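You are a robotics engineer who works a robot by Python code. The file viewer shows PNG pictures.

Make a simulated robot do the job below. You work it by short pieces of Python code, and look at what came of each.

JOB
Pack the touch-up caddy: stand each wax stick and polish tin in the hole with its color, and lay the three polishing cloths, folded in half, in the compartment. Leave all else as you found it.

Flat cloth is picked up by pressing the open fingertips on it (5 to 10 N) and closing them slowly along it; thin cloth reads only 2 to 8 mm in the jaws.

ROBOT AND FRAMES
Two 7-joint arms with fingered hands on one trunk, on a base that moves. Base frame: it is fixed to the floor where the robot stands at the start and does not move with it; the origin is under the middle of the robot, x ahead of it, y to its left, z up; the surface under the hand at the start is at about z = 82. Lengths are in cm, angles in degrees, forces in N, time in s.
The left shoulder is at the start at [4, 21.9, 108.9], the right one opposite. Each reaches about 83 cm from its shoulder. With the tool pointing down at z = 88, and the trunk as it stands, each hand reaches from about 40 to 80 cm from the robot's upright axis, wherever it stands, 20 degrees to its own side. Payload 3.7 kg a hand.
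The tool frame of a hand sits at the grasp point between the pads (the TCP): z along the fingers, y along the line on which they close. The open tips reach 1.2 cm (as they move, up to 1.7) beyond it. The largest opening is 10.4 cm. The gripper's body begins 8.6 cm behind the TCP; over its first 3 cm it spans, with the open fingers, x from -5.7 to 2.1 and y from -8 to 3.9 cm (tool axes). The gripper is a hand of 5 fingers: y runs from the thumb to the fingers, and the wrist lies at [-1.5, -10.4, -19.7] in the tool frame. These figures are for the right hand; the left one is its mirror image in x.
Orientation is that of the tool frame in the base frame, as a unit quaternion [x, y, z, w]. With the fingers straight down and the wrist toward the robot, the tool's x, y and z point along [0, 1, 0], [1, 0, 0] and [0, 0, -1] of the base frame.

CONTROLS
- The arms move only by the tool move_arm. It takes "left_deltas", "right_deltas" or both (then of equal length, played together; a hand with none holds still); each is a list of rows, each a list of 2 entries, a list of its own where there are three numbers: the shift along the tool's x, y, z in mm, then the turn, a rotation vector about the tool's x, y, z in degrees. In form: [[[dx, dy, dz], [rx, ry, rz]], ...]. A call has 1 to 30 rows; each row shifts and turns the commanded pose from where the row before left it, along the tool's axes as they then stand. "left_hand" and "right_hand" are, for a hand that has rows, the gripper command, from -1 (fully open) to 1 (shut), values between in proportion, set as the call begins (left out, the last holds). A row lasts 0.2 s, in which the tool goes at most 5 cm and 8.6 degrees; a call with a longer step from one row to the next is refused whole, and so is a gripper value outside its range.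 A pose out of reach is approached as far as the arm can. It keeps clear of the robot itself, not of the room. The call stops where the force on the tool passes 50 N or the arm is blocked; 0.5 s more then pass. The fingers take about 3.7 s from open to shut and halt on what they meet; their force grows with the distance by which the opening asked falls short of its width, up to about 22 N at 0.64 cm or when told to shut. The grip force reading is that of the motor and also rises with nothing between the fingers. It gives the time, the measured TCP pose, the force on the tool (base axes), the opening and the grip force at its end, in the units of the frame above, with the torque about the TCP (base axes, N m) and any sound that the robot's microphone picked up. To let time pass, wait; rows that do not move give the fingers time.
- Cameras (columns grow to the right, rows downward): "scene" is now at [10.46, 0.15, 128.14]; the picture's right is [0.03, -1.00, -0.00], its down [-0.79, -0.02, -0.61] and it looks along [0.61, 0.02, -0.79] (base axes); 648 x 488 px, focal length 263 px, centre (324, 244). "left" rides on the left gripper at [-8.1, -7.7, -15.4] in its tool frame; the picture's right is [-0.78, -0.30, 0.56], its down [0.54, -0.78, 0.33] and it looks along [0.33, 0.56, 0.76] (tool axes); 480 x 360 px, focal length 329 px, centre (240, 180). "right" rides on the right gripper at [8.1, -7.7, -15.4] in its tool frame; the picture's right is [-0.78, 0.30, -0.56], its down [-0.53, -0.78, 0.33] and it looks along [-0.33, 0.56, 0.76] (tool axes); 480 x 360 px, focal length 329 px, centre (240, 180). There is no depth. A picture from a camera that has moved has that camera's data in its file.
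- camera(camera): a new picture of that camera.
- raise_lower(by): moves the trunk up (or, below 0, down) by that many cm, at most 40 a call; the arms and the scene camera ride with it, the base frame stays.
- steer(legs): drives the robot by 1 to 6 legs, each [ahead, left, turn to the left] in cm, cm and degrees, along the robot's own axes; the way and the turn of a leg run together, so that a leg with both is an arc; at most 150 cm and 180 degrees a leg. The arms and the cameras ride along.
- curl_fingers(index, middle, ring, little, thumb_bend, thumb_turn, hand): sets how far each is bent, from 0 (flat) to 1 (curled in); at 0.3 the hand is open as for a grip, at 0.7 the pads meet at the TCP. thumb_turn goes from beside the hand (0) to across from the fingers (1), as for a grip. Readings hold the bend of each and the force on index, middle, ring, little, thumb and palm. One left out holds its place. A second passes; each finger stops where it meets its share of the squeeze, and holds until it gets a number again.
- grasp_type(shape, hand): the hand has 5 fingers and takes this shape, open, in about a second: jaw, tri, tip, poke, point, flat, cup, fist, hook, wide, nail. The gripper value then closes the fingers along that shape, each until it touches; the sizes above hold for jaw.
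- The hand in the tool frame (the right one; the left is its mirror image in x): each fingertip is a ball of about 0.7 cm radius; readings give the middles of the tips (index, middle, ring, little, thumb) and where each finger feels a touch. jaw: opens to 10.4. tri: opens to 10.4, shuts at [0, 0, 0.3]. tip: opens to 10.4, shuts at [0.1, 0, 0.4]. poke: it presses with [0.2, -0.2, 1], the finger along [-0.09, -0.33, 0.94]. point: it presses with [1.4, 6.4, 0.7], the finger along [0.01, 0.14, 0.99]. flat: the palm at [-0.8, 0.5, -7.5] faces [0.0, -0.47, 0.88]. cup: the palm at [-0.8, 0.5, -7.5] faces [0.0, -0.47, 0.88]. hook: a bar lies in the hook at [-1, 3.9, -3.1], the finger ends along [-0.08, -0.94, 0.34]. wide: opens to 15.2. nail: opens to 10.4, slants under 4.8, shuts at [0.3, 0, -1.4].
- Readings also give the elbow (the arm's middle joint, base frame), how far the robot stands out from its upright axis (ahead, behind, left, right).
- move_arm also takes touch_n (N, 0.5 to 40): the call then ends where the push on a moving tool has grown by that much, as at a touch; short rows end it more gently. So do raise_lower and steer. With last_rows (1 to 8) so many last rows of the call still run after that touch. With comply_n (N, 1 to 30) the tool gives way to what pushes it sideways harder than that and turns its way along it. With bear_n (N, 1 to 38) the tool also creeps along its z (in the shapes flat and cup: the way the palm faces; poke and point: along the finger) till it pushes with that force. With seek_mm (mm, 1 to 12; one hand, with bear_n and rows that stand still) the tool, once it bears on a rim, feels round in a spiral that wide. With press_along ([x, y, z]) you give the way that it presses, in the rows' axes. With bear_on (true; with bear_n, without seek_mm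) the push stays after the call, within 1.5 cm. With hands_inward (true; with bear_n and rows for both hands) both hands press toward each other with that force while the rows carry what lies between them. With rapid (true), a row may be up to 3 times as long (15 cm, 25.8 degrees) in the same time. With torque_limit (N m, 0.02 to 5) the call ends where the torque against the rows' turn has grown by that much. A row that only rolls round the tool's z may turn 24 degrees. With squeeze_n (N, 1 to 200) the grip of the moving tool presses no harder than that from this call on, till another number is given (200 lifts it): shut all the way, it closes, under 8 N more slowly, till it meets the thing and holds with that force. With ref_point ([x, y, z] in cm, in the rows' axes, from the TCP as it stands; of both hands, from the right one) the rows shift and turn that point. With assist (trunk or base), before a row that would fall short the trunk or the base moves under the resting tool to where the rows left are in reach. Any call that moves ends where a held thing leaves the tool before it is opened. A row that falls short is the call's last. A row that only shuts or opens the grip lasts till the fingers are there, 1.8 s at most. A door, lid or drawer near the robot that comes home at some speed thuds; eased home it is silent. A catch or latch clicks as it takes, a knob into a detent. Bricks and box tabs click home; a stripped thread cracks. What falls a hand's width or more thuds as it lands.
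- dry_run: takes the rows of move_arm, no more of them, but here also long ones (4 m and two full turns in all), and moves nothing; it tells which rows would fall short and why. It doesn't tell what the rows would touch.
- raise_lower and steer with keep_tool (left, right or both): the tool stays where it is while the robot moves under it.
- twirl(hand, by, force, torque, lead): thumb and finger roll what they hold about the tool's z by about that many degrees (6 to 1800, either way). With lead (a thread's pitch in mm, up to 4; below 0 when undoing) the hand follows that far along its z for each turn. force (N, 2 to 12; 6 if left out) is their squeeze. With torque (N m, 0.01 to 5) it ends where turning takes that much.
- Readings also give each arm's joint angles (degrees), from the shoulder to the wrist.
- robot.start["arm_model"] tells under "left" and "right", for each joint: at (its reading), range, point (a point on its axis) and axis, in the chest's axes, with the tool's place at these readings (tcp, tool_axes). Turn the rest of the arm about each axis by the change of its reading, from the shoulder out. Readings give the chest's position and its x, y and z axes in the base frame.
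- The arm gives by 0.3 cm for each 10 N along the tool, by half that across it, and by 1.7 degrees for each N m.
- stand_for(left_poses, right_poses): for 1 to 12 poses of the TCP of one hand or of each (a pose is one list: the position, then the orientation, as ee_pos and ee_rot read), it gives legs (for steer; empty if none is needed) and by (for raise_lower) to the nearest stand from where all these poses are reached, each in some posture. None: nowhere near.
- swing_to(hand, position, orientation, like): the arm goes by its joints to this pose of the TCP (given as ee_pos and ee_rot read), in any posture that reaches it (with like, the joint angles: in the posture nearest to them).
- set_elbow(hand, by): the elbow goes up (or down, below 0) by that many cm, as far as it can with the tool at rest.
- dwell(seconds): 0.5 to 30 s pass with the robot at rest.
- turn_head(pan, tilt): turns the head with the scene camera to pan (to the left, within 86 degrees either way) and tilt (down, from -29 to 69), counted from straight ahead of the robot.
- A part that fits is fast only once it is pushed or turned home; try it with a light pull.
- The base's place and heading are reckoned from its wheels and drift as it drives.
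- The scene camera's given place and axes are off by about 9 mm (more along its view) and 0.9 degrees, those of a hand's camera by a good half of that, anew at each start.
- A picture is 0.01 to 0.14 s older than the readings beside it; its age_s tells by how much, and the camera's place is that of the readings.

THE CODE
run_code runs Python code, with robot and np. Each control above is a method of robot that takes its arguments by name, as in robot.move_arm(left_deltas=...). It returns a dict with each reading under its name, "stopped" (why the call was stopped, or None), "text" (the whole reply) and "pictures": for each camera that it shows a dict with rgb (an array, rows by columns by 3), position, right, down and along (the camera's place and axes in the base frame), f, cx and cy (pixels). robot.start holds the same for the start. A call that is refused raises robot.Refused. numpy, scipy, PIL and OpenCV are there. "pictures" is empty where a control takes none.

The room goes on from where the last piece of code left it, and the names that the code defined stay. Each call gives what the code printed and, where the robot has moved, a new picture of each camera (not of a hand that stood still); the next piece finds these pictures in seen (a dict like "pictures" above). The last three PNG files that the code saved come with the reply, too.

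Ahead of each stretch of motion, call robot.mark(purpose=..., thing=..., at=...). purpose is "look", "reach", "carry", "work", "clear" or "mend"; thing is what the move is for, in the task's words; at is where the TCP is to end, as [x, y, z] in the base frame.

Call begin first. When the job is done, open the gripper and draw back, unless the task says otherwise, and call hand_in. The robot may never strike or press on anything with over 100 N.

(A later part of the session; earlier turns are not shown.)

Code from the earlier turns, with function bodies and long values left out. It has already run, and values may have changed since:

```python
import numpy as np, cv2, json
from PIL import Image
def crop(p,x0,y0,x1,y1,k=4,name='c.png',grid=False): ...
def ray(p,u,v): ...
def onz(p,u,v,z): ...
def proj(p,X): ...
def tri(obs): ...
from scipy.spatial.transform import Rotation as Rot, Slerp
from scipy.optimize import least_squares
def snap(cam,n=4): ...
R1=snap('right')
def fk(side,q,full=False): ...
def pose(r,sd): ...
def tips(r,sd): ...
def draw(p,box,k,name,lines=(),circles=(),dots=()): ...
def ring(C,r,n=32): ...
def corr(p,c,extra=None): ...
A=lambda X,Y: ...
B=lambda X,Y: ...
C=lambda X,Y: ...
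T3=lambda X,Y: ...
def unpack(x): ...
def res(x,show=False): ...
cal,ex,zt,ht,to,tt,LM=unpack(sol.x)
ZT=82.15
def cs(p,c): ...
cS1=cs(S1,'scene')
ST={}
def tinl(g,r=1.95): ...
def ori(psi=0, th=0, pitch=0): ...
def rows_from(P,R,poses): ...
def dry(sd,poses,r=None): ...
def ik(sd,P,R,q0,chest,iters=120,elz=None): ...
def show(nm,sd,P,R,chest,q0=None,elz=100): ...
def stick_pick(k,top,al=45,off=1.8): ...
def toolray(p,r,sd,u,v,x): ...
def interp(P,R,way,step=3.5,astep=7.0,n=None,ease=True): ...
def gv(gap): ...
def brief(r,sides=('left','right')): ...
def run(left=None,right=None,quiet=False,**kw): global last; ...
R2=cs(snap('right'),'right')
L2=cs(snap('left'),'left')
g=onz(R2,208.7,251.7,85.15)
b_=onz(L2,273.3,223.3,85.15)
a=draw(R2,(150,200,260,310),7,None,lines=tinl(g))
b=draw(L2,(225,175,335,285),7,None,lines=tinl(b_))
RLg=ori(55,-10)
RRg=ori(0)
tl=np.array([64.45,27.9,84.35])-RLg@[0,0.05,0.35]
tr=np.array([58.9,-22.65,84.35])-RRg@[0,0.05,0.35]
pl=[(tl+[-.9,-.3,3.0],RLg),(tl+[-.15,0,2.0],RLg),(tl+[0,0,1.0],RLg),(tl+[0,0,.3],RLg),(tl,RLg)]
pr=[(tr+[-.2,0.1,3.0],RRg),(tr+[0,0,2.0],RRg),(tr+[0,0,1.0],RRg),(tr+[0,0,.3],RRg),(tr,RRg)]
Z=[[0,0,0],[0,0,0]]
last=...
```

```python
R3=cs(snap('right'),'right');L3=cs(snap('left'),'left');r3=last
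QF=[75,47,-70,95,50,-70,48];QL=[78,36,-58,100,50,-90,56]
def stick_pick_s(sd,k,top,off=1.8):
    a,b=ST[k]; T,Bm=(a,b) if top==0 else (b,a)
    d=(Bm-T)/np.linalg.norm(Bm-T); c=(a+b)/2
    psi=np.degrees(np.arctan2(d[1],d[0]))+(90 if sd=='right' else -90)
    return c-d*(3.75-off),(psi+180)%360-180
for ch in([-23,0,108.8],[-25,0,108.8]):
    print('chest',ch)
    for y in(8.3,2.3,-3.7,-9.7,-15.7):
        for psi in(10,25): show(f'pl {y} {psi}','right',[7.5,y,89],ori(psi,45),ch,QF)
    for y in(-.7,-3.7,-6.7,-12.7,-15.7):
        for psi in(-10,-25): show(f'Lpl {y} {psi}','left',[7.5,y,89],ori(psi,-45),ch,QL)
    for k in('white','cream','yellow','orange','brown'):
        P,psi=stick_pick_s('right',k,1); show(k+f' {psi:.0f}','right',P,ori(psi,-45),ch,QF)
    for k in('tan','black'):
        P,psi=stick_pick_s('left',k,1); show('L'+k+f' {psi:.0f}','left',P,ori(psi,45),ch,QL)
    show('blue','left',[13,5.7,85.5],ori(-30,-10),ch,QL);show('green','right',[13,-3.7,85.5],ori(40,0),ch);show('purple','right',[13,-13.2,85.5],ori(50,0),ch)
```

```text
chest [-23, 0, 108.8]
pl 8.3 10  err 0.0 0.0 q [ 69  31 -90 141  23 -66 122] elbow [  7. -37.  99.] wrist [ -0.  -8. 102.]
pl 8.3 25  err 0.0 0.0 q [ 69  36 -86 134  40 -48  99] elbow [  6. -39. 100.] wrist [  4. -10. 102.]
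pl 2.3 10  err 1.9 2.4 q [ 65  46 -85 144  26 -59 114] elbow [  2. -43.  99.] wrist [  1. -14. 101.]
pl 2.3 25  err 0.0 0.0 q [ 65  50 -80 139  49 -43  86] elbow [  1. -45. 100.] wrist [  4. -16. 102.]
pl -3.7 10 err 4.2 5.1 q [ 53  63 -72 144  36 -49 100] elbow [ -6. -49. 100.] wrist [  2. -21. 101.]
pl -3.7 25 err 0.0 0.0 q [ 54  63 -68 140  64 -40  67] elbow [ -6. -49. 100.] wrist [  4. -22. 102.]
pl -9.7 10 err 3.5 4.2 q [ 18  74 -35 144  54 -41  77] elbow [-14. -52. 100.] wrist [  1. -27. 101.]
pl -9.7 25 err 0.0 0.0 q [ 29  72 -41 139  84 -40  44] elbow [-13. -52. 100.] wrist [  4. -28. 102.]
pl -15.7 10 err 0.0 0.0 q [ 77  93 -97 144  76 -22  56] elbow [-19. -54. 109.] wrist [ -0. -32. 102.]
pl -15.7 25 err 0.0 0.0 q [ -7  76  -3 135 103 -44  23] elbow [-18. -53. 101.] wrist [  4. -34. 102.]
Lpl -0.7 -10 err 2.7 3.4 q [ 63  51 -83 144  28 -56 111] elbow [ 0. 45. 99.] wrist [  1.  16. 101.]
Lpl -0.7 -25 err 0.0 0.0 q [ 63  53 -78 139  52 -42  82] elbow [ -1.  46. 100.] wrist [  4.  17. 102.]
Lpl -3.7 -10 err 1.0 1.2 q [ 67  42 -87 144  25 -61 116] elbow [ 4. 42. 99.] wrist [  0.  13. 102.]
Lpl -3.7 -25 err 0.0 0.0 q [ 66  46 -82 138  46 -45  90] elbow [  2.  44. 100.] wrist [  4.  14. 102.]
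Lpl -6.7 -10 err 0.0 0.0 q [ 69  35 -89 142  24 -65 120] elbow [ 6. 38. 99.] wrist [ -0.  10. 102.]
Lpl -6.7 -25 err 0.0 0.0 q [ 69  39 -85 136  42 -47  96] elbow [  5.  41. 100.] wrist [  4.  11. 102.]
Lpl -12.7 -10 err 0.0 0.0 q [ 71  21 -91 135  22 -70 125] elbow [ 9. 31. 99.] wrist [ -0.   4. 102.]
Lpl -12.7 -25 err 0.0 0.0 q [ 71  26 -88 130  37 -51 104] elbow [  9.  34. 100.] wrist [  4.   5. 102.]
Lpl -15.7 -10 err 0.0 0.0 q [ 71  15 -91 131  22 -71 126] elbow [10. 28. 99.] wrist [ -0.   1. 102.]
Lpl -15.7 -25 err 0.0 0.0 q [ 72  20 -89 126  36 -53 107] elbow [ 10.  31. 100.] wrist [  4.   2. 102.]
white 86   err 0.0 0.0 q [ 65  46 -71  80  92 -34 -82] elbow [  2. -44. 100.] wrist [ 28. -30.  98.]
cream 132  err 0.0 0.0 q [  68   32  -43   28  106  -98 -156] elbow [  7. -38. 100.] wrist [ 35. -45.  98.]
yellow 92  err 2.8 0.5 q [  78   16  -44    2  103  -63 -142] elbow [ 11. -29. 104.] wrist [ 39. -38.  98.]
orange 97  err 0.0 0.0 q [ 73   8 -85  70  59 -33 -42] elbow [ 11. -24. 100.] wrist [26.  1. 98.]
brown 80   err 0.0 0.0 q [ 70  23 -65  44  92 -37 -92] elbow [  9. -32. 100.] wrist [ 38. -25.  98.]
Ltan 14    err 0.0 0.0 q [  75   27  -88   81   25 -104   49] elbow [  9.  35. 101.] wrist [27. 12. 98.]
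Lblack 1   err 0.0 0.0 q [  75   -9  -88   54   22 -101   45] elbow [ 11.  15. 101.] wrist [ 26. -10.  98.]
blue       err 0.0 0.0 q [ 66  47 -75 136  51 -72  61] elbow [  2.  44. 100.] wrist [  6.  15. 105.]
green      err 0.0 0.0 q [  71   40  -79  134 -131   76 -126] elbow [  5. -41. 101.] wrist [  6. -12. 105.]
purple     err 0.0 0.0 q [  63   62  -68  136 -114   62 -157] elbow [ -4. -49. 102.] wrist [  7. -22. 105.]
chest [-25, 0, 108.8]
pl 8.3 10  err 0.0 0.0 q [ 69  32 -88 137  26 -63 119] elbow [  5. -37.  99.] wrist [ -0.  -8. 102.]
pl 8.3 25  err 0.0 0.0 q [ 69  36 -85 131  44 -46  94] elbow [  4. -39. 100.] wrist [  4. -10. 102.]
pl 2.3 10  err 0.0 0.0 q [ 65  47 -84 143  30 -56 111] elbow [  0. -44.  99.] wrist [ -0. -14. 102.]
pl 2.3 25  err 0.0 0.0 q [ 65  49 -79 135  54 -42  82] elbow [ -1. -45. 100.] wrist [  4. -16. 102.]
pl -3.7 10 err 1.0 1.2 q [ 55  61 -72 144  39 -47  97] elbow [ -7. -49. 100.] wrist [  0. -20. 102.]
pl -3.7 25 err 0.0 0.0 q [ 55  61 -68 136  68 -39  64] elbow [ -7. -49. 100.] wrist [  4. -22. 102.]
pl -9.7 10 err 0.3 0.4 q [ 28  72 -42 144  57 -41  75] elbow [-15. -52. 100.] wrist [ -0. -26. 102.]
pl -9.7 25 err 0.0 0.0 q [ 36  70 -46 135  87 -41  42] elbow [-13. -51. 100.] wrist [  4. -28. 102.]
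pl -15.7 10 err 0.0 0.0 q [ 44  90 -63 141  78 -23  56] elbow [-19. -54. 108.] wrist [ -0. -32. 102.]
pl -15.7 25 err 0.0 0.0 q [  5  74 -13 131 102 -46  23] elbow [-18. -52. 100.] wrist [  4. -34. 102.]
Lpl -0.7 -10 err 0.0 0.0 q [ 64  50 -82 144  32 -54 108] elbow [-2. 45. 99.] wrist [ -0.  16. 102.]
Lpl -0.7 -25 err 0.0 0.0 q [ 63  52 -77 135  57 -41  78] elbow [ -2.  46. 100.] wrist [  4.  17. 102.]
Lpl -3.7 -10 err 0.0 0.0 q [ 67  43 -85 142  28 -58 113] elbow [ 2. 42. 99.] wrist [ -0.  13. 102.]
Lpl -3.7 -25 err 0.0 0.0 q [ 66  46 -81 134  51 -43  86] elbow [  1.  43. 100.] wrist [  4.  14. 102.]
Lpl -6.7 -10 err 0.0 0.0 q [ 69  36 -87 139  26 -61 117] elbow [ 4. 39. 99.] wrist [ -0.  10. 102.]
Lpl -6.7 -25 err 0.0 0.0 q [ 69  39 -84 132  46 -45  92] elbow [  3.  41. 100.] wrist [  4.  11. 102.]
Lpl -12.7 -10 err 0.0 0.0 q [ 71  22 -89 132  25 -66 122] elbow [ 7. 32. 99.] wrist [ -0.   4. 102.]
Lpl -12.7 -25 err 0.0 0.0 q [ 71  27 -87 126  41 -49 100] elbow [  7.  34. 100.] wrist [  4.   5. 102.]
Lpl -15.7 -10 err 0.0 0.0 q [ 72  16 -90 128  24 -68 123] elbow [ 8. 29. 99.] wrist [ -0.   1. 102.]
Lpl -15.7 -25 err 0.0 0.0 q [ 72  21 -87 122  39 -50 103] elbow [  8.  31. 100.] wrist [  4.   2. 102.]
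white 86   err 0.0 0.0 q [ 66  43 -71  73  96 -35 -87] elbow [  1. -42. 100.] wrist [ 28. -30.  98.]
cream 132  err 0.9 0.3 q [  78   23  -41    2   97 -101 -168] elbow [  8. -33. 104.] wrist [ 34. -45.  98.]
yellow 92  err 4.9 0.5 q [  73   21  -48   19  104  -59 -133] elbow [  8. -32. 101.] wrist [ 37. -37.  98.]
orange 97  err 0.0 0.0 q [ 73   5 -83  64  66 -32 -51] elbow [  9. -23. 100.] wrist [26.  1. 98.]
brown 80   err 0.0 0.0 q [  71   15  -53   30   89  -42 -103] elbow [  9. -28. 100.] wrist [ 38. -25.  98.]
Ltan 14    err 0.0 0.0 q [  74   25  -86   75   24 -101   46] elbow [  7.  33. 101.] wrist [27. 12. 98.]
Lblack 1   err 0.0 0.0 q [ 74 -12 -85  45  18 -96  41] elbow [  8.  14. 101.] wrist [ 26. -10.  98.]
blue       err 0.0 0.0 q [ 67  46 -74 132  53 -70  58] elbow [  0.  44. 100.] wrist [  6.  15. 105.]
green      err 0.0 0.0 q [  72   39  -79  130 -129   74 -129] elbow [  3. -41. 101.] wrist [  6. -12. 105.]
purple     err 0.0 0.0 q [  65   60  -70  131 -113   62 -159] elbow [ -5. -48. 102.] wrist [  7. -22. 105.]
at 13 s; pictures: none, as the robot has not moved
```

```python
robot.mark(purpose="carry",thing="blue and green polish tins",at=[38,26,91])
PL,RL=pose(last,'left');PR,RR=pose(last,'right')
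pl=[(PL+d,RL) for d in np.array([[0,0,.8],[-.2,0,2.2],[-1,-.2,4],[-2.5,-.6,5.4],[-4,-1,6]])]
pr=[(PR+d,RR) for d in np.array([[0,0,.8],[-.2,0,2.2],[-1,.2,4],[-2.5,.6,5.4],[-4,1,6]])]
run(pl,pr)
if last['stopped'] is None and last['left_finger_gap']>3 and last['right_finger_gap']>3:
    last=robot.steer(legs=[[-22,0,0]]);print(last['text'])
    S4=cs(snap('scene'),'scene');R4=cs(snap('right'),'right');L4=cs(snap('left'),'left');r4=last
    crop(S4,230,170,480,380,7,'a.png',True)
```

```text
t 14.0 stopped None
left [60.28, 26.87, 90.8] F [0.3, 0.3, -0.3] gap 3.44 grip 9.7 ff [5.2, 3.7, 0.0, 0.0, 8.9, 0.0] q [70.3, 37.0, -57.8, 89.8, 33.9, -103.5, 92.5] el [29.19, 39.69, 100.99]
   tips [[-0.82, 2.34, 0.34], [0.93, 2.27, 0.27], [2.51, -0.4, -6.56], [3.71, -0.44, -7.07], [-0.06, -2.65, 0.31]] bend [0.57, 0.58, 1.0, 1.0, 0.56, 1.0]
right [54.88, -21.7, 90.75] F [-0.3, 0.0, -0.3] gap 3.36 grip 10.1 ff [5.5, 3.8, 0.0, 0.0, 9.1, 0.0] q [75.6, 49.7, -67.7, 105.3, -125.4, 80.0, -127.5] el [25.4, -44.9, 104.2]
   tips [[0.86, 2.22, 0.4], [-0.93, 2.33, 0.36], [-2.48, -0.49, -6.58], [-3.65, -0.67, -7.05], [0.03, -2.58, 0.25]] bend [0.58, 0.58, 1.0, 1.0, 0.56, 1.0]
clock: 15.9
left_ee_pos: [38.62, 26.69, 90.57]
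left_ee_rot: [0.3, 0.95, -0.027, 0.081]
left_contact_force: [-0.1, 0.4, -0.5]
left_ft_torque: [-0.08, -0.02, -0.03]
left_finger_gap: 3.44
left_finger_force: 10.1
left_shape: tri
left_bend: [0.57, 0.58, 1.0, 1.0, 0.56, 1.0]
left_finger forces: [5.2, 3.7, 0.1, 0.0, 8.9, 0.1]
left_fingertips: [[-0.82, 2.34, 0.34], [0.93, 2.27, 0.27], [2.51, -0.4, -6.56], [3.71, -0.44, -7.07], [-0.06, -2.65, 0.31]]
left_touch: [[-0.75, 1.92, 0.41], [0.62, 1.89, 0.43], -, -, [-0.17, -2.01, 0.25]]
left_joint angles: [70.4, 36.8, -57.8, 89.4, 34.0, -103.3, 92.3]
left_elbow: [7.31, 39.5, 101.01]
right_ee_pos: [32.93, -21.85, 90.52]
right_ee_rot: [0.709, 0.705, 0.0, -0.004]
right_contact_force: [0.1, 0.3, -0.3]
right_ft_torque: [-0.03, 0.02, -0.02]
right_finger_gap: 3.36
right_finger_force: 9.9
right_shape: tri
right_bend: [0.58, 0.58, 1.0, 1.0, 0.56, 1.0]
right_finger forces: [5.5, 3.6, 0.0, 0.0, 9.2, 0.0]
right_fingertips: [[0.86, 2.22, 0.4], [-0.93, 2.33, 0.36], [-2.48, -0.49, -6.58], [-3.65, -0.67, -7.05], [0.03, -2.58, 0.25]]
right_touch: [[0.71, 1.83, 0.4], [-0.74, 1.91, 0.3], -, -, [0.04, -1.94, 0.28]]
right_joint angles: [75.5, 49.6, -67.8, 105.1, -125.4, 80.0, -127.7]
right_elbow: [3.2, -44.89, 104.18]
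trunk travel left (down, up): [-32.6, 14.5]
robot x, y, heading: [-22.23, 0.13, -0.2]
stands out: [65.0, 38.0, 47.0, 52.0]
chest position: [-21.59, 0.04, 108.86]
chest axes: [[1.0, -0.0042, -0.0048], [0.0042, 1.0, 0.0002], [0.0048, -0.0002, 1.0]]
head pan, tilt: [0.1, 50.0]
at 16 s; pictures: scene, right, left, a.png
```

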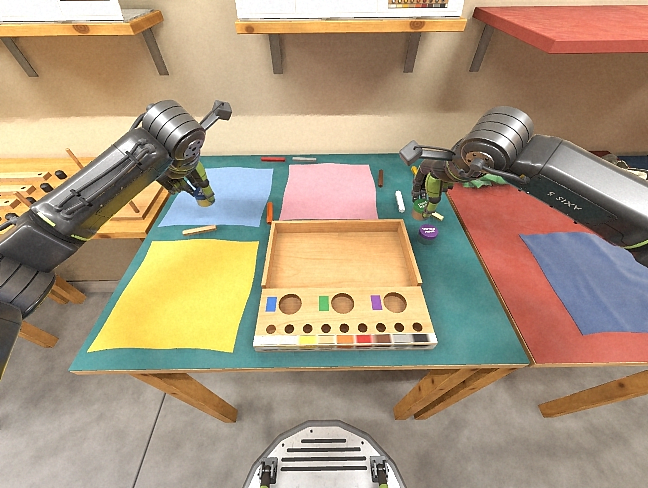

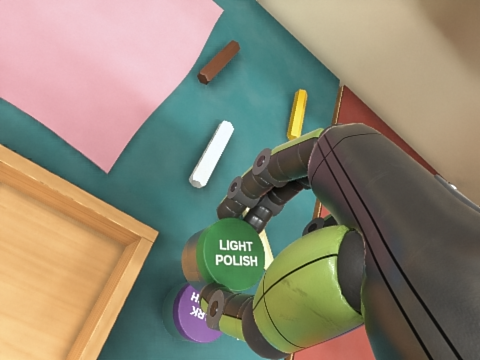

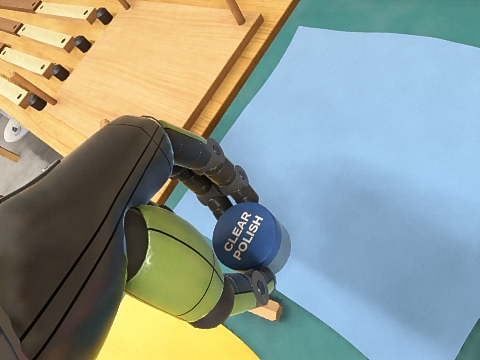

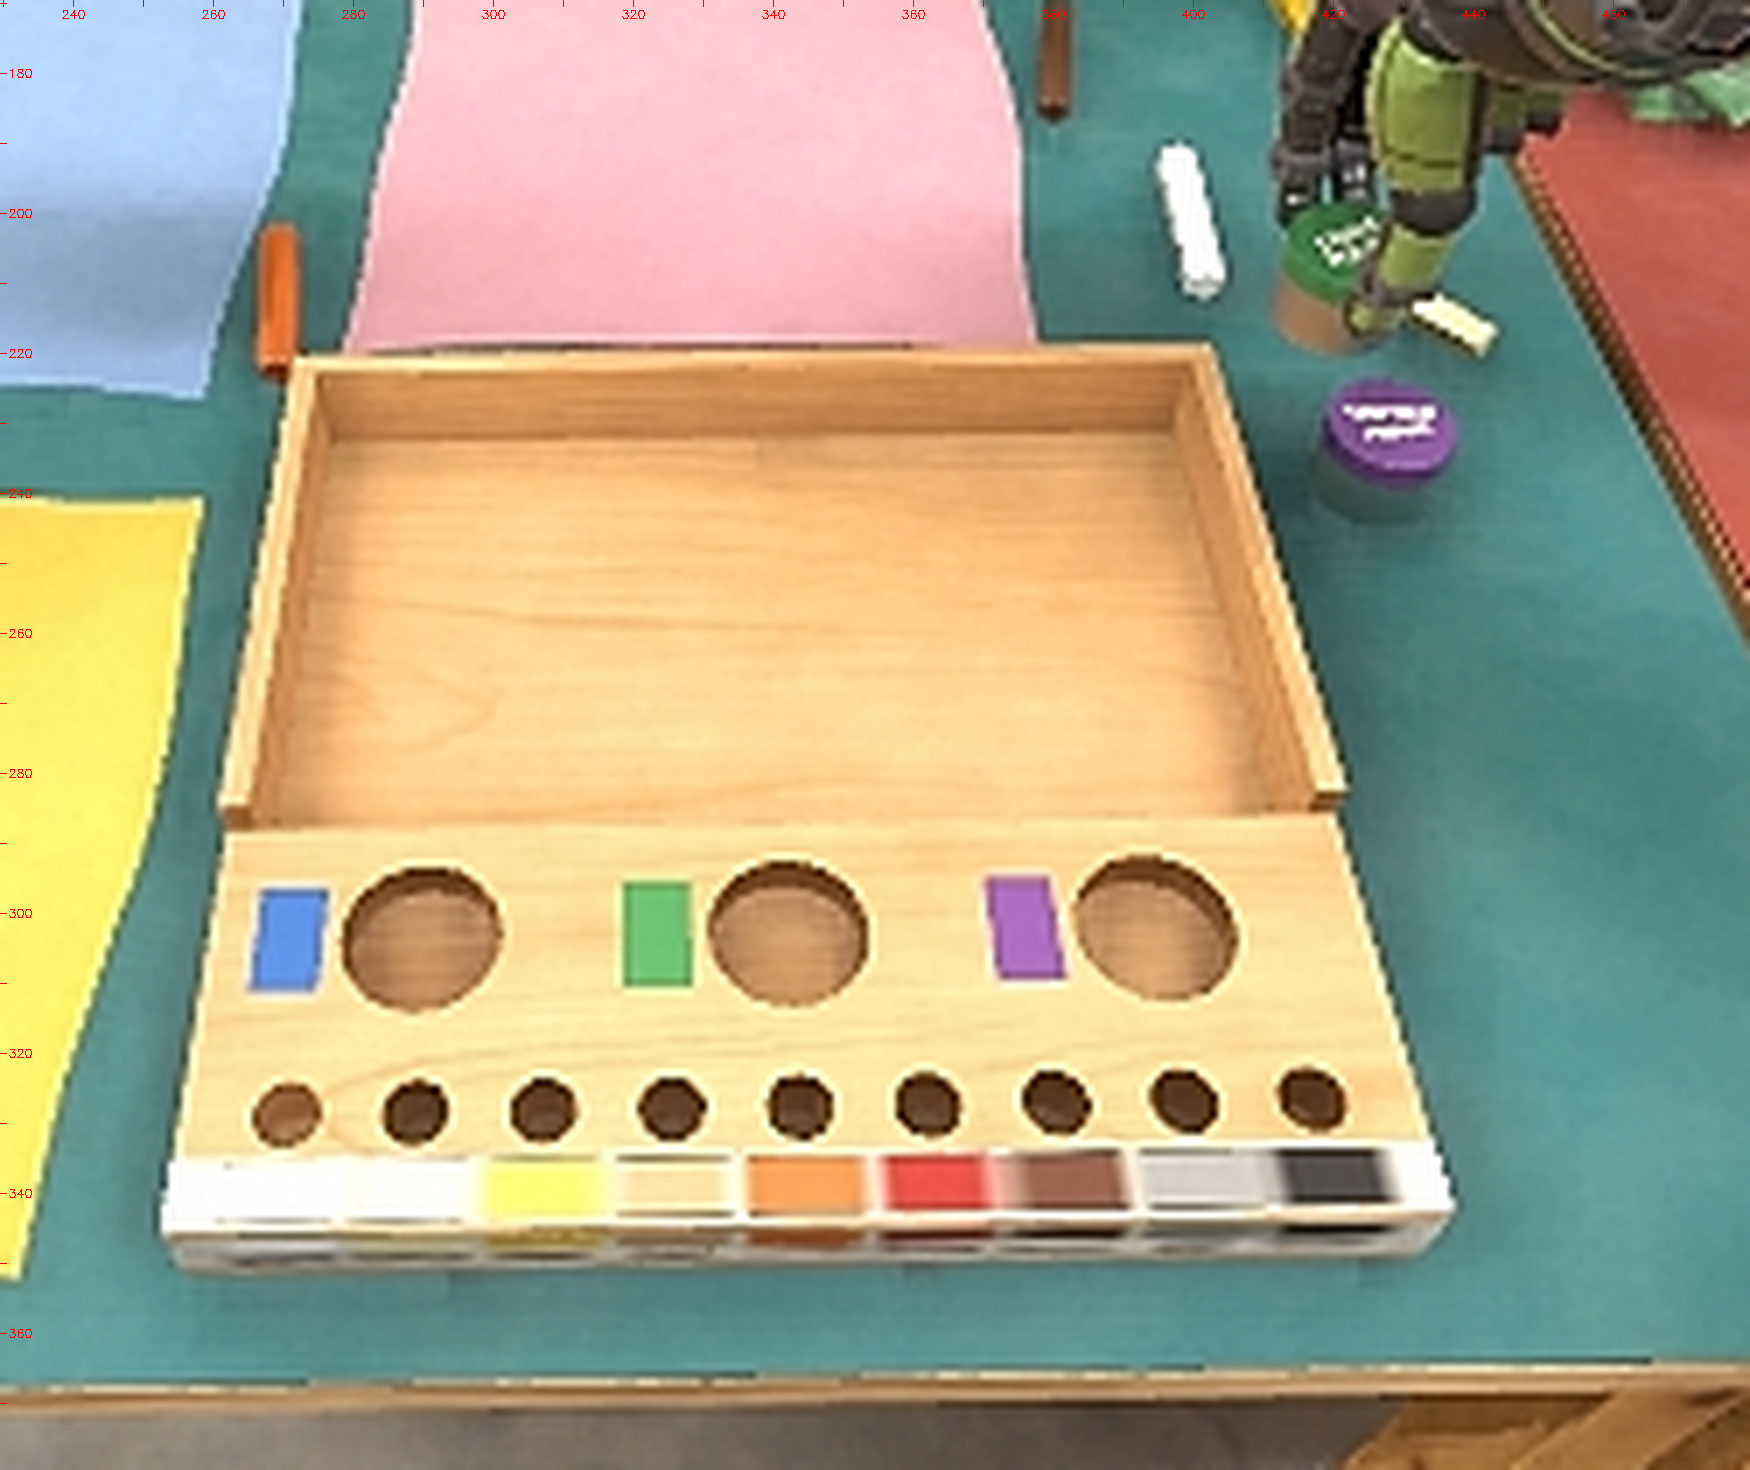

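```python
from scipy.ndimage import map_coordinates, gaussian_filter
def projn(p,X):
    d=np.array(X,float)-p['position'];w=d@p['along']
    return np.stack([p['cx']+p['f']*(d@p['right'])/w,p['cy']+p['f']*(d@p['down'])/w],-1)
def samp(img,uv): 
    if img.ndim==2: return map_coordinates(img,[uv[...,1]-.5,uv[...,0]-.5],order=1,mode='nearest')
    return np.stack([samp(img[...,c],uv) for c in range(img.shape[2])],-1)
def fit_hole(p,C,r,w=0.35,fixr=False,it=3,arc=None):
    g=p['rgb'].astype(float).mean(2);C=np.array(C,float)
    th=np.linspace(0,2*np.pi,48,endpoint=False) if arc is None else np.radians(np.linspace(*arc,32))
    for _ in range(it):
        rs=np.linspace(r-w,r+w,29);U=np.stack([np.cos(th),np.sin(th),0*th],-1)
        v=samp(g,projn(p,C+U[:,None]*rs[None,:,None]));d=gaussian_filter(np.gradient(v,axis=1),(0,1.5));d=np.clip(d-.5*d.max(1,keepdims=True),0,None)
        rr=(d*rs).sum(1)/(d.sum(1)+1e-9);Q=(C+U*rr[:,None])[:,:2]
        f=lambda x:np.linalg.norm(Q-x[:2],axis=1)-(r if fixr else x[2])
        so=least_squares(f,[C[0],C[1],r],loss='cauchy',f_scale=.03);C[:2]=so.x[:2]
        if not fixr:r=so.x[2]
        w=max(.18,w*.7)
    return C,r,np.median(np.abs(f(so.x)))
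D=lambda X,Y:(230+X/7,170+Y/7);E=lambda X,Y:(220+X/6,290+Y/6)
pairs={'wallFL':(E(223,115),D(293,354)),'wallFR':(E(1258,101),D(1213,343)),'wallNL':(E(102,834),D(217,806)),'wallNR':(E(1476,814),D(1346,790)),
'blkL':(E(114,843),D(224,829)),'blkR':(E(1459,827),D(1337,813)),'grTL':(E(594,937),D(623,882)),'grBR':(E(678,1122),D(692,987)),'puTR':(E(1115,930),D(1049,876)),'blBL':(E(126,1129),D(248,993)),
'flFL':(E(272,190),D(331,441)),'flFR':(E(1207,179),D(1174,430)),'yelFR':(E(126,263),D(204,498)),'bNR':(A(310,723),D(207,399)),'purple':(A(1421,795),D(1391,423)),'white':(A(1208,525),D(1191,220)),'orange':(A(382,616),D(278,301))}
for k,(u,v) in pairs.items(): print(k,*tri([(cS1,*u),(S4,*v)]))
for z in(84.3,84.6):
  print(z)
  for u,v in[(422,939),(789,933),(1156,927)]:
    C0=onz(S4,*D(u,v),z);print(fit_hole(S4,C0,2.08),fit_hole(cS1,C0,2.08))
for u,v in[(286,1114),(416,1112),(544,1110),(672,1109),(800,1107),(928,1104),(1056,1102),(1185,1101),(1313,1099)]:
    print(fit_hole(S4,onz(S4,*D(u,v),84.5),.82))
print('R4',onz(R4,108,173,82.3),LM['pNR'],onz(R4,159,233,85.6),tri([(R4,159,233),(S4,*D(1213,343))]))
```

```text
wallFL [33.25 11.1  86.37] [array([0.1, 0. ]), array([-0.1, -0. ])]
wallFR [ 33.47 -18.71  85.99] [array([ 0.4, -0.1]), array([-0.3,  0.1])]
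wallNL [16.39 11.16 86.11] [array([-0.1, -0. ]), array([0.1, 0. ])]
wallNR [ 16.41 -18.67  85.95] [array([-0.1,  0. ]), array([ 0.1, -0. ])]
blkL [16.34 11.16 85.05] [array([-0.1, -0. ]), array([0.1, 0. ])]
blkR [ 16.29 -18.64  85.01] [array([ 0., -0.]), array([-0.,  0.])]
grTL [14.57  0.52 84.99] [array([ 0., -0.]), array([-0.,  0.])]
grBR [11.59 -1.19 84.93] [array([ 0.1, -0. ]), array([-0.1,  0. ])]
puTR [ 14.57 -10.65  84.94] [array([ 0., -0.]), array([-0.,  0.])]
blBL [11.6   9.95 84.99] [array([ 0.1, -0. ]), array([-0.1, -0. ])]
flFL [32.52 10.22 83.03] [array([-0.1, -0. ]), array([0.1, 0. ])]
flFR [ 32.56 -17.87  82.86] [array([ 0.5, -0.1]), array([-0.4,  0.1])]
yelFR [30.59 14.31 82.45] [array([0., 0.]), array([-0., -0.])]
bNR [35.27 14.98 82.39] [array([0.5, 0.1]), array([-0.3, -0.1])]
purple [ 30.73 -24.08  84.97] [array([ 0.3, -0.1]), array([-0.2,  0.1])]
white [ 43.65 -20.81  82.63] [array([ 0.3, -0.1]), array([-0.2,  0.1])]
orange [39.51 12.88 83.03] [array([0.1, 0. ]), array([-0.1, -0. ])]
84.3
(array([13.44,  5.77, 84.3 ]), np.float64(2.090391342081884), np.float64(0.020564319633380013)) (array([13.09,  5.81, 84.3 ]), np.float64(2.1017680419954474), np.float64(0.01119318236522604))
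(array([13.41, -3.78, 84.3 ]), np.float64(2.0974280541389834), np.float64(0.023213924613388448)) (array([13.09, -3.75, 84.3 ]), np.float64(2.0993384435669036), np.float64(0.01981240237052284))
(array([ 13.39, -13.35,  84.3 ]), np.float64(2.0974798251905007), np.float64(0.02093542419425476)) (array([ 13.08, -13.34,  84.3 ]), np.float64(2.105517259398929), np.float64(0.010842114085591659))
84.6
(array([13.28,  5.73, 84.6 ]), np.float64(2.075711871537519), np.float64(0.02038231194022666)) (array([13.08,  5.76, 84.6 ]), np.float64(2.087243474228431), np.float64(0.011080831507723765))
(array([13.25, -3.75, 84.6 ]), np.float64(2.0830398422359586), np.float64(0.022786877286766094)) (array([13.08, -3.73, 84.6 ]), np.float64(2.0847447153223575), np.float64(0.01956631468431902))
(array([ 13.22, -13.26,  84.6 ]), np.float64(2.0828269660728904), np.float64(0.020621309670260546)) (array([ 13.07, -13.25,  84.6 ]), np.float64(2.090965173575323), np.float64(0.010683967109110348))
(array([ 8.61,  8.68, 84.5 ]), np.float64(0.8159414352044), np.float64(0.01700347443374689))
(array([ 8.62,  5.56, 84.5 ]), np.float64(0.797870370621152), np.float64(0.017596414415301964))
(array([ 8.63,  2.47, 84.5 ]), np.float64(0.8012517259817246), np.float64(0.01811647757220175))
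(array([ 8.6 , -0.64, 84.5 ]), np.float64(0.8007110034719169), np.float64(0.02237865114992349))
(array([ 8.58, -3.76, 84.5 ]), np.float64(0.8113675909810809), np.float64(0.021050621873101583))
(array([ 8.59, -6.86, 84.5 ]), np.float64(0.8028145122512369), np.float64(0.021853897727280303))
(array([ 8.6 , -9.98, 84.5 ]), np.float64(0.813388050609771), np.float64(0.018126370983869877))
(array([  8.56, -13.08,  84.5 ]), np.float64(0.8064773312691436), np.float64(0.01796837225986958))
(array([  8.55, -16.19,  84.5 ]), np.float64(0.802000086592735), np.float64(0.022631908802848877))
R4 [ 36.8  -14.16  82.3 ] [ 36.85 -14.2   82.29] [ 33.46 -18.75  85.6 ] (array([ 33.21, -18.62,  86.27]), [array([0.4, 0.3]), array([-0.1, -0. ])])
at 16 s; pictures: none, as the robot has not moved
```

```python
HOLES={f's{i}':(np.array([0,3.075*(4-i),0.]),.8) for i in range(9)}
HOLES.update(blue=(np.array([4.7,9.42,0]),2.065),green=(np.array([4.7,0,0.]),2.065),purple=(np.array([4.7,-9.42,0]),2.065))
def cadT(c,X): return np.array(c[:3])+np.array(X)@Rot.from_euler('z',c[3],degrees=True).as_matrix().T
def fit_caddy(p,c0,use=None,ws=(.6,.35,.2,.15),zs=.3,verbose=True,mask=None):
    img=p['rgb'].astype(float);g=img.mean(2);c=np.array(c0,float);H,W=g.shape
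    for w in ws:
        ob=[]
        for k,(C0,r) in HOLES.items():
            if use is not None and k not in use: continue
            th=np.linspace(0,2*np.pi,36 if r<1 else 64,endpoint=False);U=np.stack([np.cos(th),np.sin(th),0*th],-1);rs=np.linspace(r-min(w,.7),r+w,31)
            uv=projn(p,cadT(c,C0+U[:,None]*rs[None,:,None]));v=samp(g,uv);col=samp(img,uv)
            d=gaussian_filter(np.gradient(v,axis=1),(0,1.3));pk=d.max(1);dd=np.clip(d-.6*pk[:,None],0,None);dd=dd*(np.abs(np.arange(31)[None]-d.argmax(1)[:,None])<8)
            rr=(dd*rs).sum(1)/(dd.sum(1)+1e-9);o=col[:,-1];i_=col[:,0]
            ok=(uv[:,:,0].min(1)>2)&(uv[:,:,0].max(1)<W-2)&(uv[:,:,1].min(1)>2)&(uv[:,:,1].max(1)<H-2)&(o[:,0]>o[:,2]+25)&(o[:,0]>o[:,1]+8)&(o[:,0]>95)&(v[:,-1]-v.min(1)>18)
            j=np.clip(d.argmax(1)-6,0,30);ii=col[np.arange(len(th)),j];ok&=(ii[:,0]>ii[:,1]*1.13)&(ii[:,0]>ii[:,2]*1.3)
            if ok.sum()>=6:
                q=projn(p,cadT(c,C0+U[ok]*rr[ok,None]))
                if mask is not None: q=q[~mask(q)]
                ob.append((k,C0,r,q))
        def f(x):
            out=[]
            for k,C0,r,q in ob:
                dv=p['along']+np.outer((q[:,0]-p['cx'])/p['f'],p['right'])+np.outer((q[:,1]-p['cy'])/p['f'],p['down'])
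                X=p['position']+dv*((x[2]-p['position'][2])/dv[:,2])[:,None]
                out.append((np.linalg.norm((X-cadT(x,C0))[:,:2],axis=1)-r-x[4])/.03)
            return np.r_[np.concatenate(out),(x[2]-c0[2])/zs,x[4]/.01,(x[3]-c0[3])/.5]
        so=least_squares(f,np.r_[c,0],loss='cauchy');c=so.x[:4]
    if verbose: print('caddy',c,'dr',round(so.x[4],3),'med',round(np.median(np.abs(so.fun))*.03,3),{k:len(q) for k,_,_,q in ob})
    return c
def cadl(c): return [[cadT(c,x) for x in ring(C0,r)] for C0,r in HOLES.values()]
CAD=fit_caddy(S4,[8.38,-3.72,84.97,-.1],zs=.01)
def fit_lid(p,C0,r=1.97,col='green',w=.35,rs_=.02,zs=.3):
    """silhouette of the coloured lid (top ring + skirt) -> centre of the top"""
    img=p['rgb'].astype(float);C=np.array(C0,float)
    ref=np.median(samp(img,projn(p,np.array(ring(C,r*.8)))),0)
    ch=img/(img.sum(2,keepdims=True)+20);rf=ref/(ref.sum()+20);m=np.linalg.norm(ch-rf,axis=2)
    return m,ref
robot.mark(purpose="carry",thing="green polish tin",at=[13.1,-3.7,88.6])
RRp=ori(35);RLp=ori(-30,-10)
PL,RL=pose(last,'left');PR,RR=pose(last,'right')
hg=cadT(CAD,HOLES['green'][0])
pr=interp(PR,RR,[([21,-11,91.5],ori(20)),(np.r_[hg[:2],88.7]-RRp@[0,-.15,0],RRp)],step=3.2)
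pl=interp(PL,RL,[([27,27,92],ori(10,-10))],n=len(pr))
print(len(pr),len(pl),robot.dry_run(left_deltas=rows_from(PL,RL,pl),right_deltas=rows_from(PR,RR,pr))['text'])
run(pl,pr)
S5=cs(snap('scene'),'scene');R5=cs(snap('right'),'right');r5=last
c5=fit_caddy(R5,CAD);fit_caddy(S5,CAD,zs=.01)
P,R=pose(last,'right');top=P+R@[0,-.15,-.2]
draw(R5,(0,0,480,360),3,'a.png',lines=cadl(c5)+[ring(top,1.97),ring(top-[0,0,2.8],1.92)])
```

```text
caddy [ 8.39 -3.72 84.94 -0.15] dr -0.004 med 0.021 {'s0': 30, 's1': 29, 's2': 18, 's3': 10, 's4': 20, 's5': 30, 's6': 20, 's7': 24, 's8': 36, 'blue': 57, 'green': 53, 'purple': 61}
10 10 every row is in reach
left fingertips at the last pose, as now bent (base frame): [[29.2, 26.5, 91.9], [28.9, 28.2, 91.7], [25.7, 30.5, 98.2], [25.4, 31.8, 98.5], [24.2, 26.5, 91.8]]
right fingertips at the last pose, as now bent (base frame): [[14.2, -1.7, 88.4], [15.4, -3.0, 88.5], [14.0, -6.0, 95.4], [14.6, -7.0, 95.8], [10.8, -5.2, 88.5]]
t 18.9 stopped None
left [26.76, 27.03, 92.09] F [0.1, 0.2, -0.1] gap 3.44 grip 9.7 ff [5.3, 3.7, 0.1, 0.1, 8.9, 0.0] q [59.3, 63.9, -47.7, 118.7, 58.1, -81.2, 60.6] el [-4.1, 49.8, 102.3]
   tips [[-0.82, 2.34, 0.34], [0.93, 2.27, 0.27], [2.51, -0.4, -6.56], [3.71, -0.44, -7.07], [-0.06, -2.65, 0.31]] bend [0.57, 0.58, 1.0, 1.0, 0.56, 1.0]
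right [13.0, -3.68, 88.79] F [0.0, 0.0, -0.2] gap 3.19 grip 10.0 ff [6.1, 3.5, 0.0, 0.1, 9.0, 0.0] q [73.0, 36.9, -73.7, 137.8, -127.6, 85.8, -119.4] el [7.21, -39.49, 101.69]
   tips [[0.86, 2.22, 0.4], [-0.87, 2.27, 0.37], [-2.48, -0.49, -6.58], [-3.65, -0.67, -7.05], [0.09, -2.6, 0.35]] bend [0.58, 0.58, 1.0, 1.0, 0.57, 1.0]
caddy [ 7.97 -3.93 84.9  -0.08] dr 0.024 med 0.011 {'s0': 36, 's1': 36, 's2': 36, 's3': 36, 's4': 36, 's5': 16, 'blue': 64, 'green': 31}
caddy [ 8.39 -3.73 84.94 -0.13] dr 0.003 med 0.023 {'s0': 36, 's1': 36, 's2': 36, 's3': 36, 's4': 33, 's5': 36, 's6': 36, 's7': 36, 's8': 36, 'blue': 64, 'green': 10, 'purple': 64}
at 19 s; pictures: scene, right, left, a.png
```

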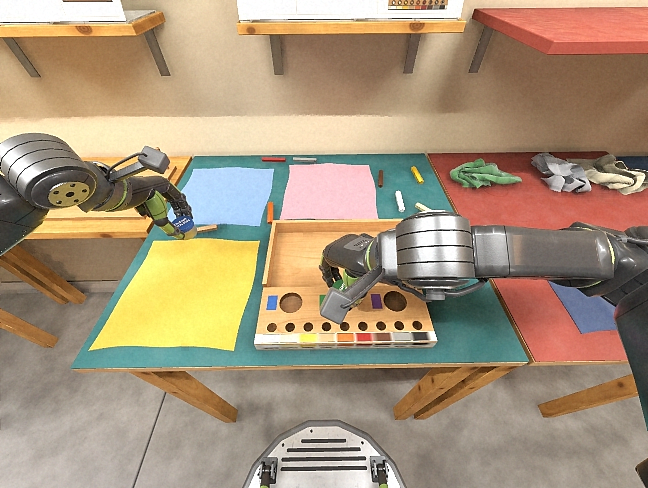

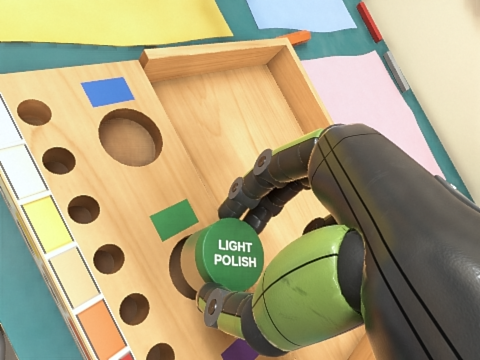

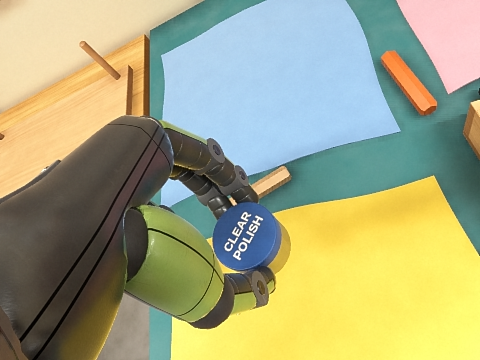

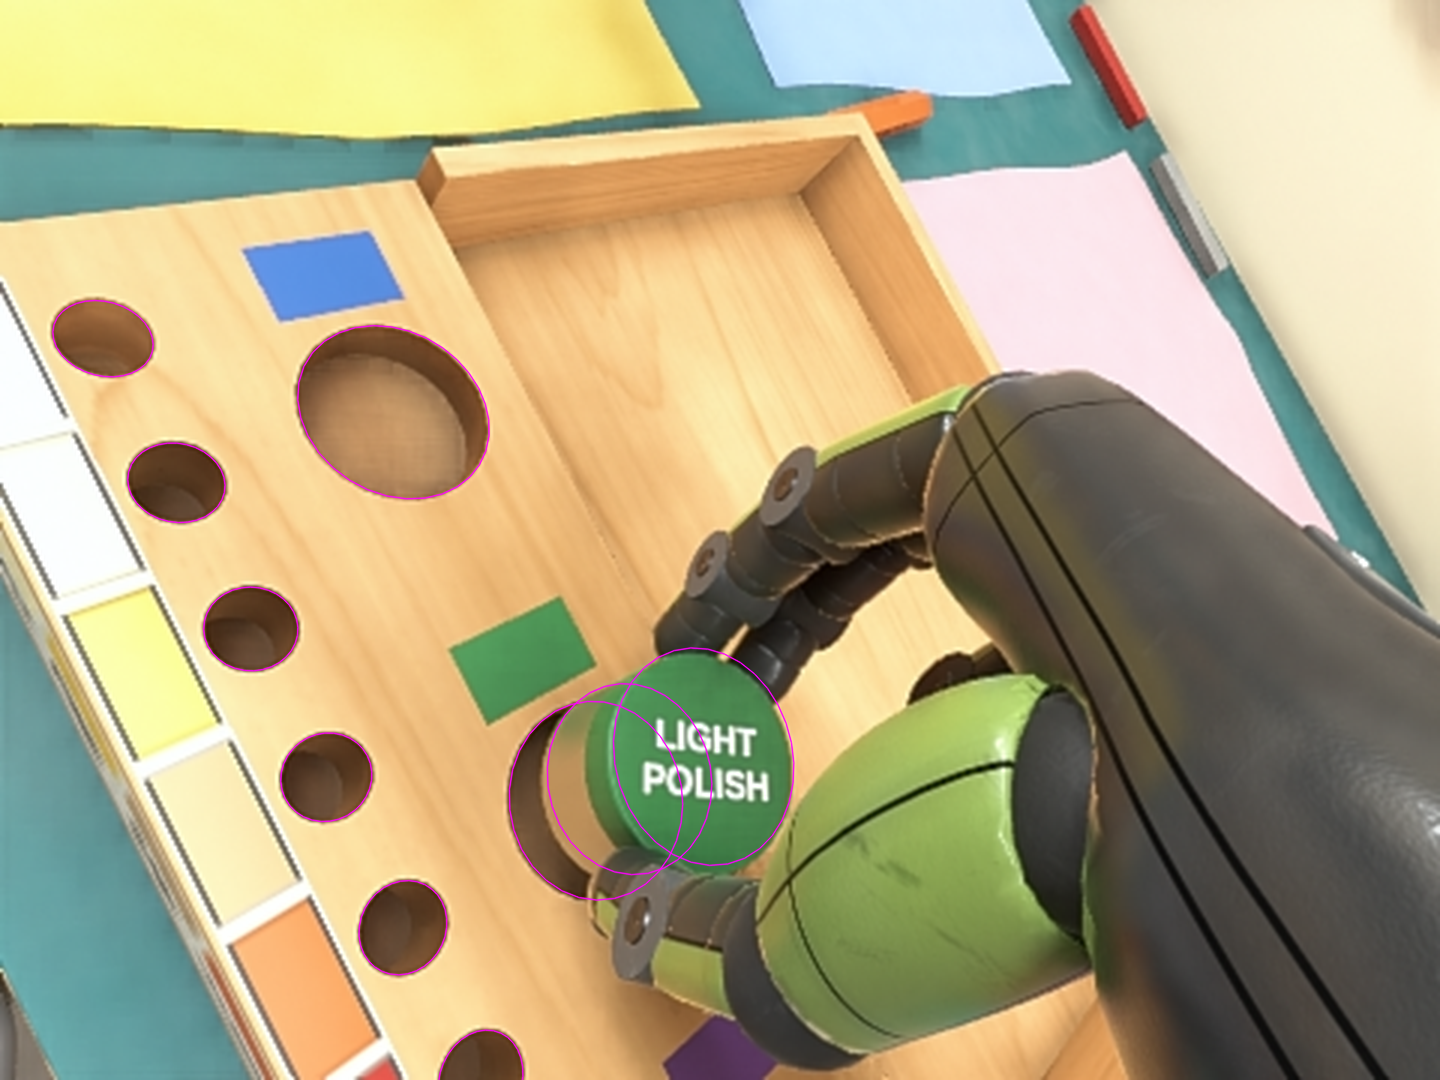

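```python
tc=onz(R5,701/3,764/3,top[2]);hg=cadT(c5,HOLES['green'][0]);dl=np.r_[(hg-tc)[:2],0];print(tc,hg,dl, R.T@(tc-P))
robot.mark(purpose="carry",thing="green polish tin",at=list(P+dl-[0,0,2.7]))
run(None,[(P+dl-[0,0,z],RRp) for z in(.4,.8,1.1,1.4,1.7,2.0,2.3,2.6,2.9,3.1)],touch_n=3)
```

```text
[12.61 -3.86 88.99] [12.67 -3.94 84.9 ] [ 0.06 -0.08  0.  ] [ 0.08 -0.42 -0.2 ]
t 20.7 stopped stopped in row 6 (right hand): the force on the tool changed by as much as was asked; the commanded pose now lies on the row's line, as far along as the tool got
right [13.08, -3.77, 87.28] F [-0.3, 0.2, -0.1] gap 3.19 grip 10.2 ff [5.8, 3.9, 0.1, 0.0, 8.9, 0.0] q [71.3, 37.3, -75.5, 137.4, -130.1, 84.5, -120.4] el [6.81, -39.61, 100.91]
   tips [[0.76, 2.24, 0.42], [-0.87, 2.27, 0.37], [-2.48, -0.49, -6.58], [-3.65, -0.67, -7.05], [0.01, -2.59, 0.32]] bend [0.58, 0.58, 1.0, 1.0, 0.57, 1.0]
at 21 s; pictures: scene, right
```

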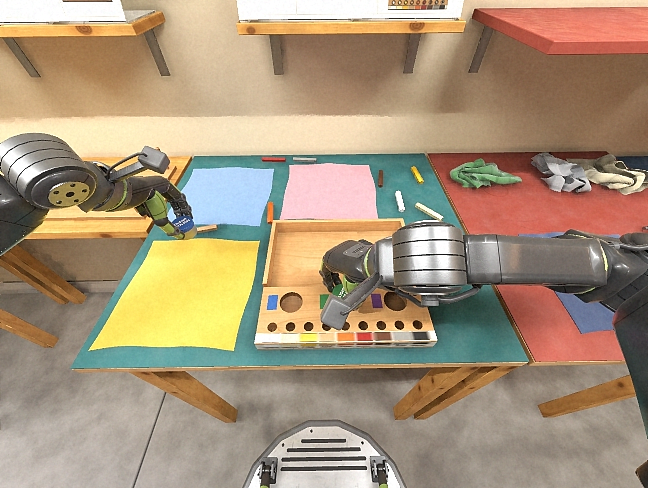

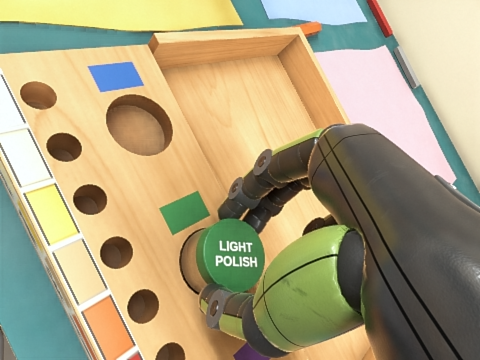

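```python
R6=cs(snap('right'),'right');c6=fit_caddy(R6,c5);P,R=pose(last,'right')
top=P+R@[0.08,-.42,-.2]
a=draw(R6,(165,195,285,315),7,None,lines=cadl(c6)+[ring(top,1.97),ring(top-[0,0,2.8],1.92)]);b=draw(R6,(165,195,285,315),7,None);c=draw(R5,(165,195,285,315),7,None)
Image.fromarray(np.hstack([a,b,c])).save('a.png');print(top,cadT(c6,HOLES['green'][0]));print(last['text'])
```

```text
caddy [ 8.05 -3.98 84.91 -0.03] dr 0.024 med 0.011 {'s0': 36, 's1': 36, 's2': 36, 's3': 36, 's4': 36, 's5': 16, 'blue': 64, 'green': 26}
[12.69 -3.95 87.48] [12.75 -3.98 84.91]
clock: 20.7
left_ee_pos: [26.76, 27.03, 92.09]
left_ee_rot: [0.638, 0.765, -0.057, 0.067]
left_contact_force: [0.0, 0.1, -0.1]
left_ft_torque: [-0.03, 0.02, 0.0]
left_finger_gap: 3.44
left_finger_force: 10.3
left_shape: tri
left_bend: [0.57, 0.58, 1.0, 1.0, 0.56, 1.0]
left_finger forces: [5.2, 3.7, 0.1, 0.1, 9.0, 0.0]
left_fingertips: [[-0.82, 2.34, 0.34], [0.93, 2.27, 0.27], [2.51, -0.4, -6.56], [3.71, -0.44, -7.07], [-0.06, -2.65, 0.31]]
left_touch: [[-0.68, 1.86, 0.37], [0.53, 1.94, 0.37], -, -, [-0.11, -1.95, 0.31]]
left_joint angles: [59.3, 63.9, -47.7, 118.7, 58.1, -81.2, 60.6]
left_elbow: [-4.1, 49.8, 102.3]
right_ee_pos: [13.08, -3.77, 87.28]
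right_ee_rot: [0.46, 0.888, -0.003, 0.0]
right_contact_force: [-0.3, 0.2, -0.1]
right_ft_torque: [-0.03, 0.0, -0.03]
right_finger_gap: 3.19
right_finger_force: 10.2
right_shape: tri
right_bend: [0.58, 0.58, 1.0, 1.0, 0.57, 1.0]
right_finger forces: [5.8, 3.9, 0.1, 0.0, 8.9, 0.0]
right_fingertips: [[0.76, 2.24, 0.42], [-0.87, 2.27, 0.37], [-2.48, -0.49, -6.58], [-3.65, -0.67, -7.05], [0.01, -2.59, 0.32]]
right_touch: [[0.7, 1.83, 0.4], [-0.68, 1.85, 0.42], -, -, [-0.12, -2.14, 0.29]]
right_joint angles: [71.3, 37.3, -75.5, 137.4, -130.1, 84.5, -120.4]
right_elbow: [6.81, -39.61, 100.91]
right joints allow a turn about the tool's z of: [310.0, -40.0]
trunk travel left (down, up): [-32.6, 14.5]
robot x, y, heading: [-21.94, -0.01, -0.2]
stands out: [55.0, 39.0, 58.0, 46.0]
chest position: [-22.02, 0.2, 108.87]
chest axes: [[1.0, -0.0043, -0.0014], [0.0043, 1.0, -0.0009], [0.0014, 0.0009, 1.0]]
head pan, tilt: [0.1, 50.0]
stopped in row 6 (right hand): the force on the tool changed by as much as was asked; the commanded pose now lies on the row's line, as far along as the tool got
at 21 s; pictures: none, as the robot has not moved
```

View /workdir/runs/start0/a.png

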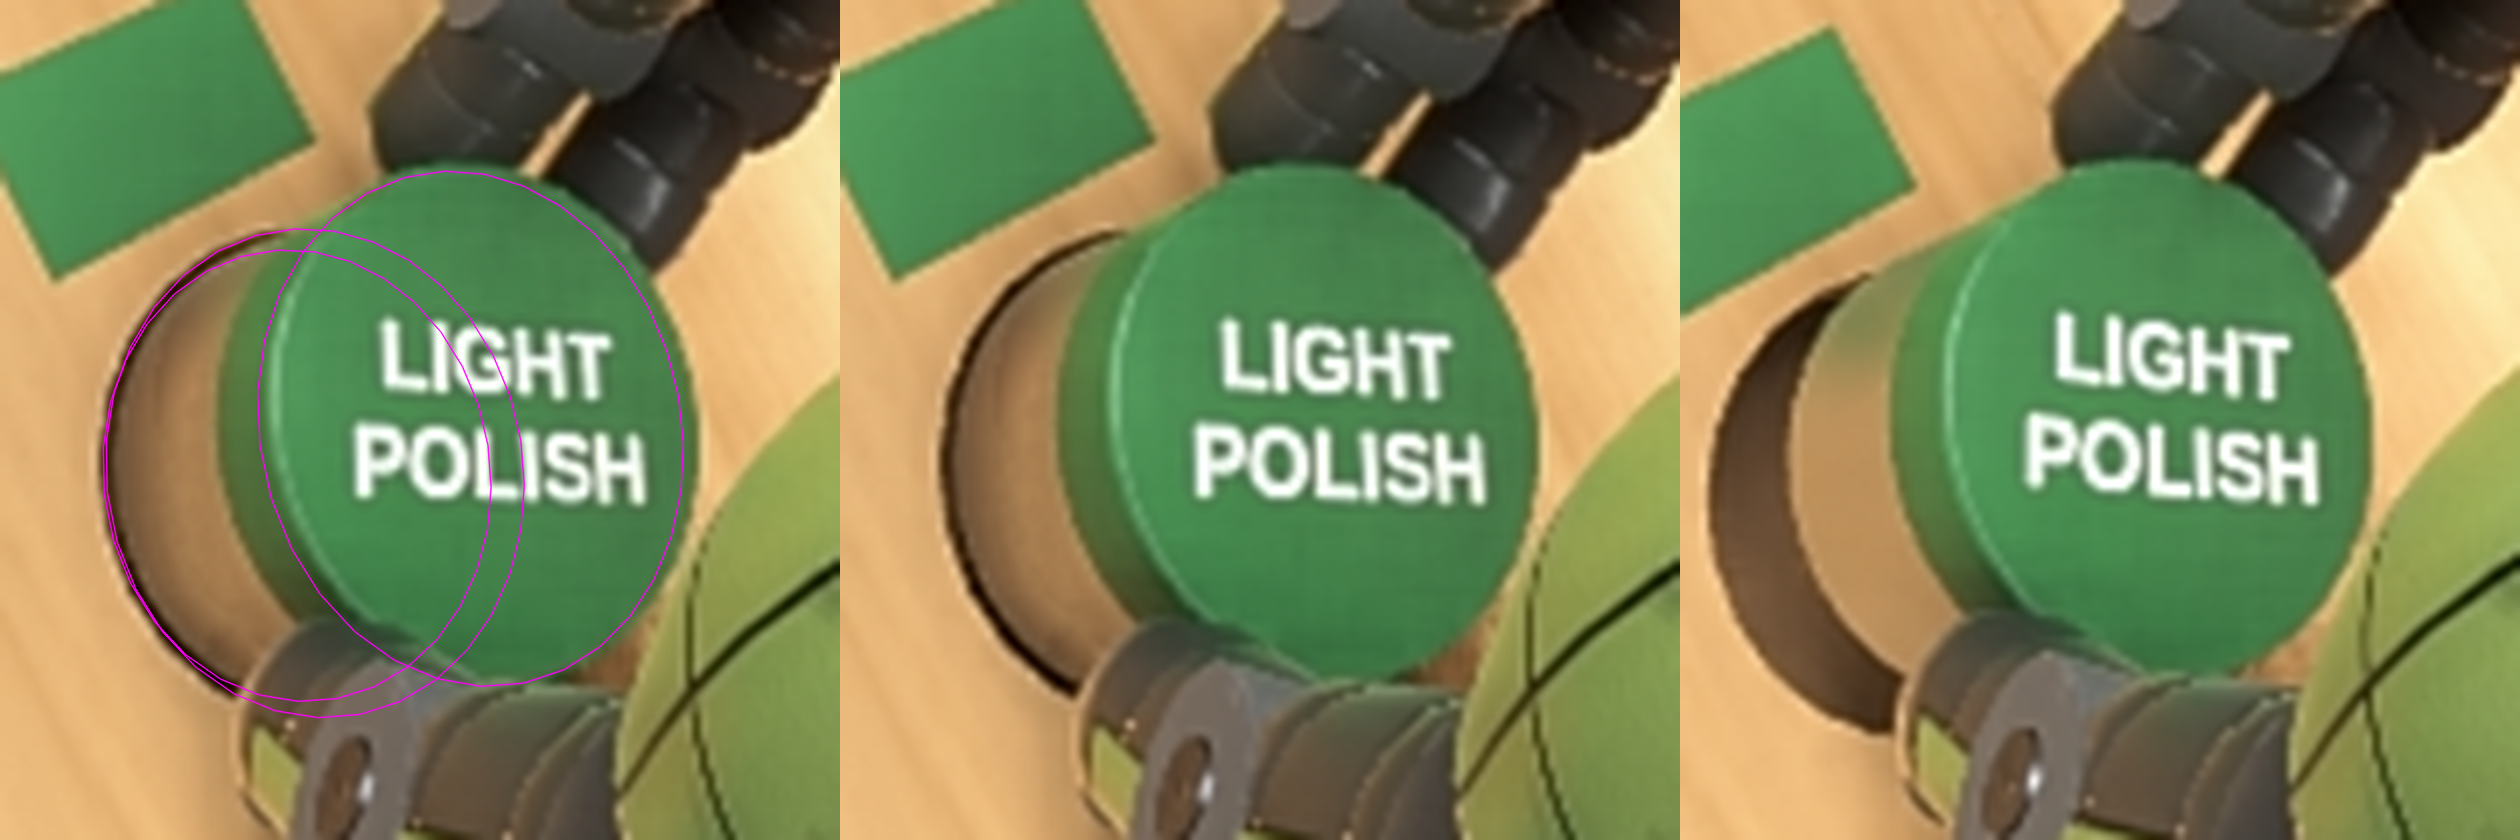

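```python
P,R=pose(last,'right')
run(None,[(P-[0,0,z],R) for z in(.25,.5,.75,1.0,1.2,1.4,1.6)],touch_n=4)
```

```text
t 22.7 stopped stopped in row 7 (right hand): the force on the tool changed by as much as was asked; the commanded pose now lies on the row's line, as far along as the tool got
right [13.09, -3.79, 86.13] F [0.0, 0.0, 1.1] gap 3.22 grip 9.9 ff [6.0, 3.7, 0.0, 0.1, 9.3, 0.1] q [69.9, 37.6, -76.7, 137.1, -132.4, 83.4, -120.5] el [6.49, -39.78, 100.3]
   tips [[0.76, 2.24, 0.42], [-0.87, 2.27, 0.37], [-2.48, -0.49, -6.58], [-3.65, -0.67, -7.05], [-0.11, -2.46, 0.35]] bend [0.58, 0.58, 1.0, 1.0, 0.57, 1.0]
at 23 s; pictures: scene, right
```

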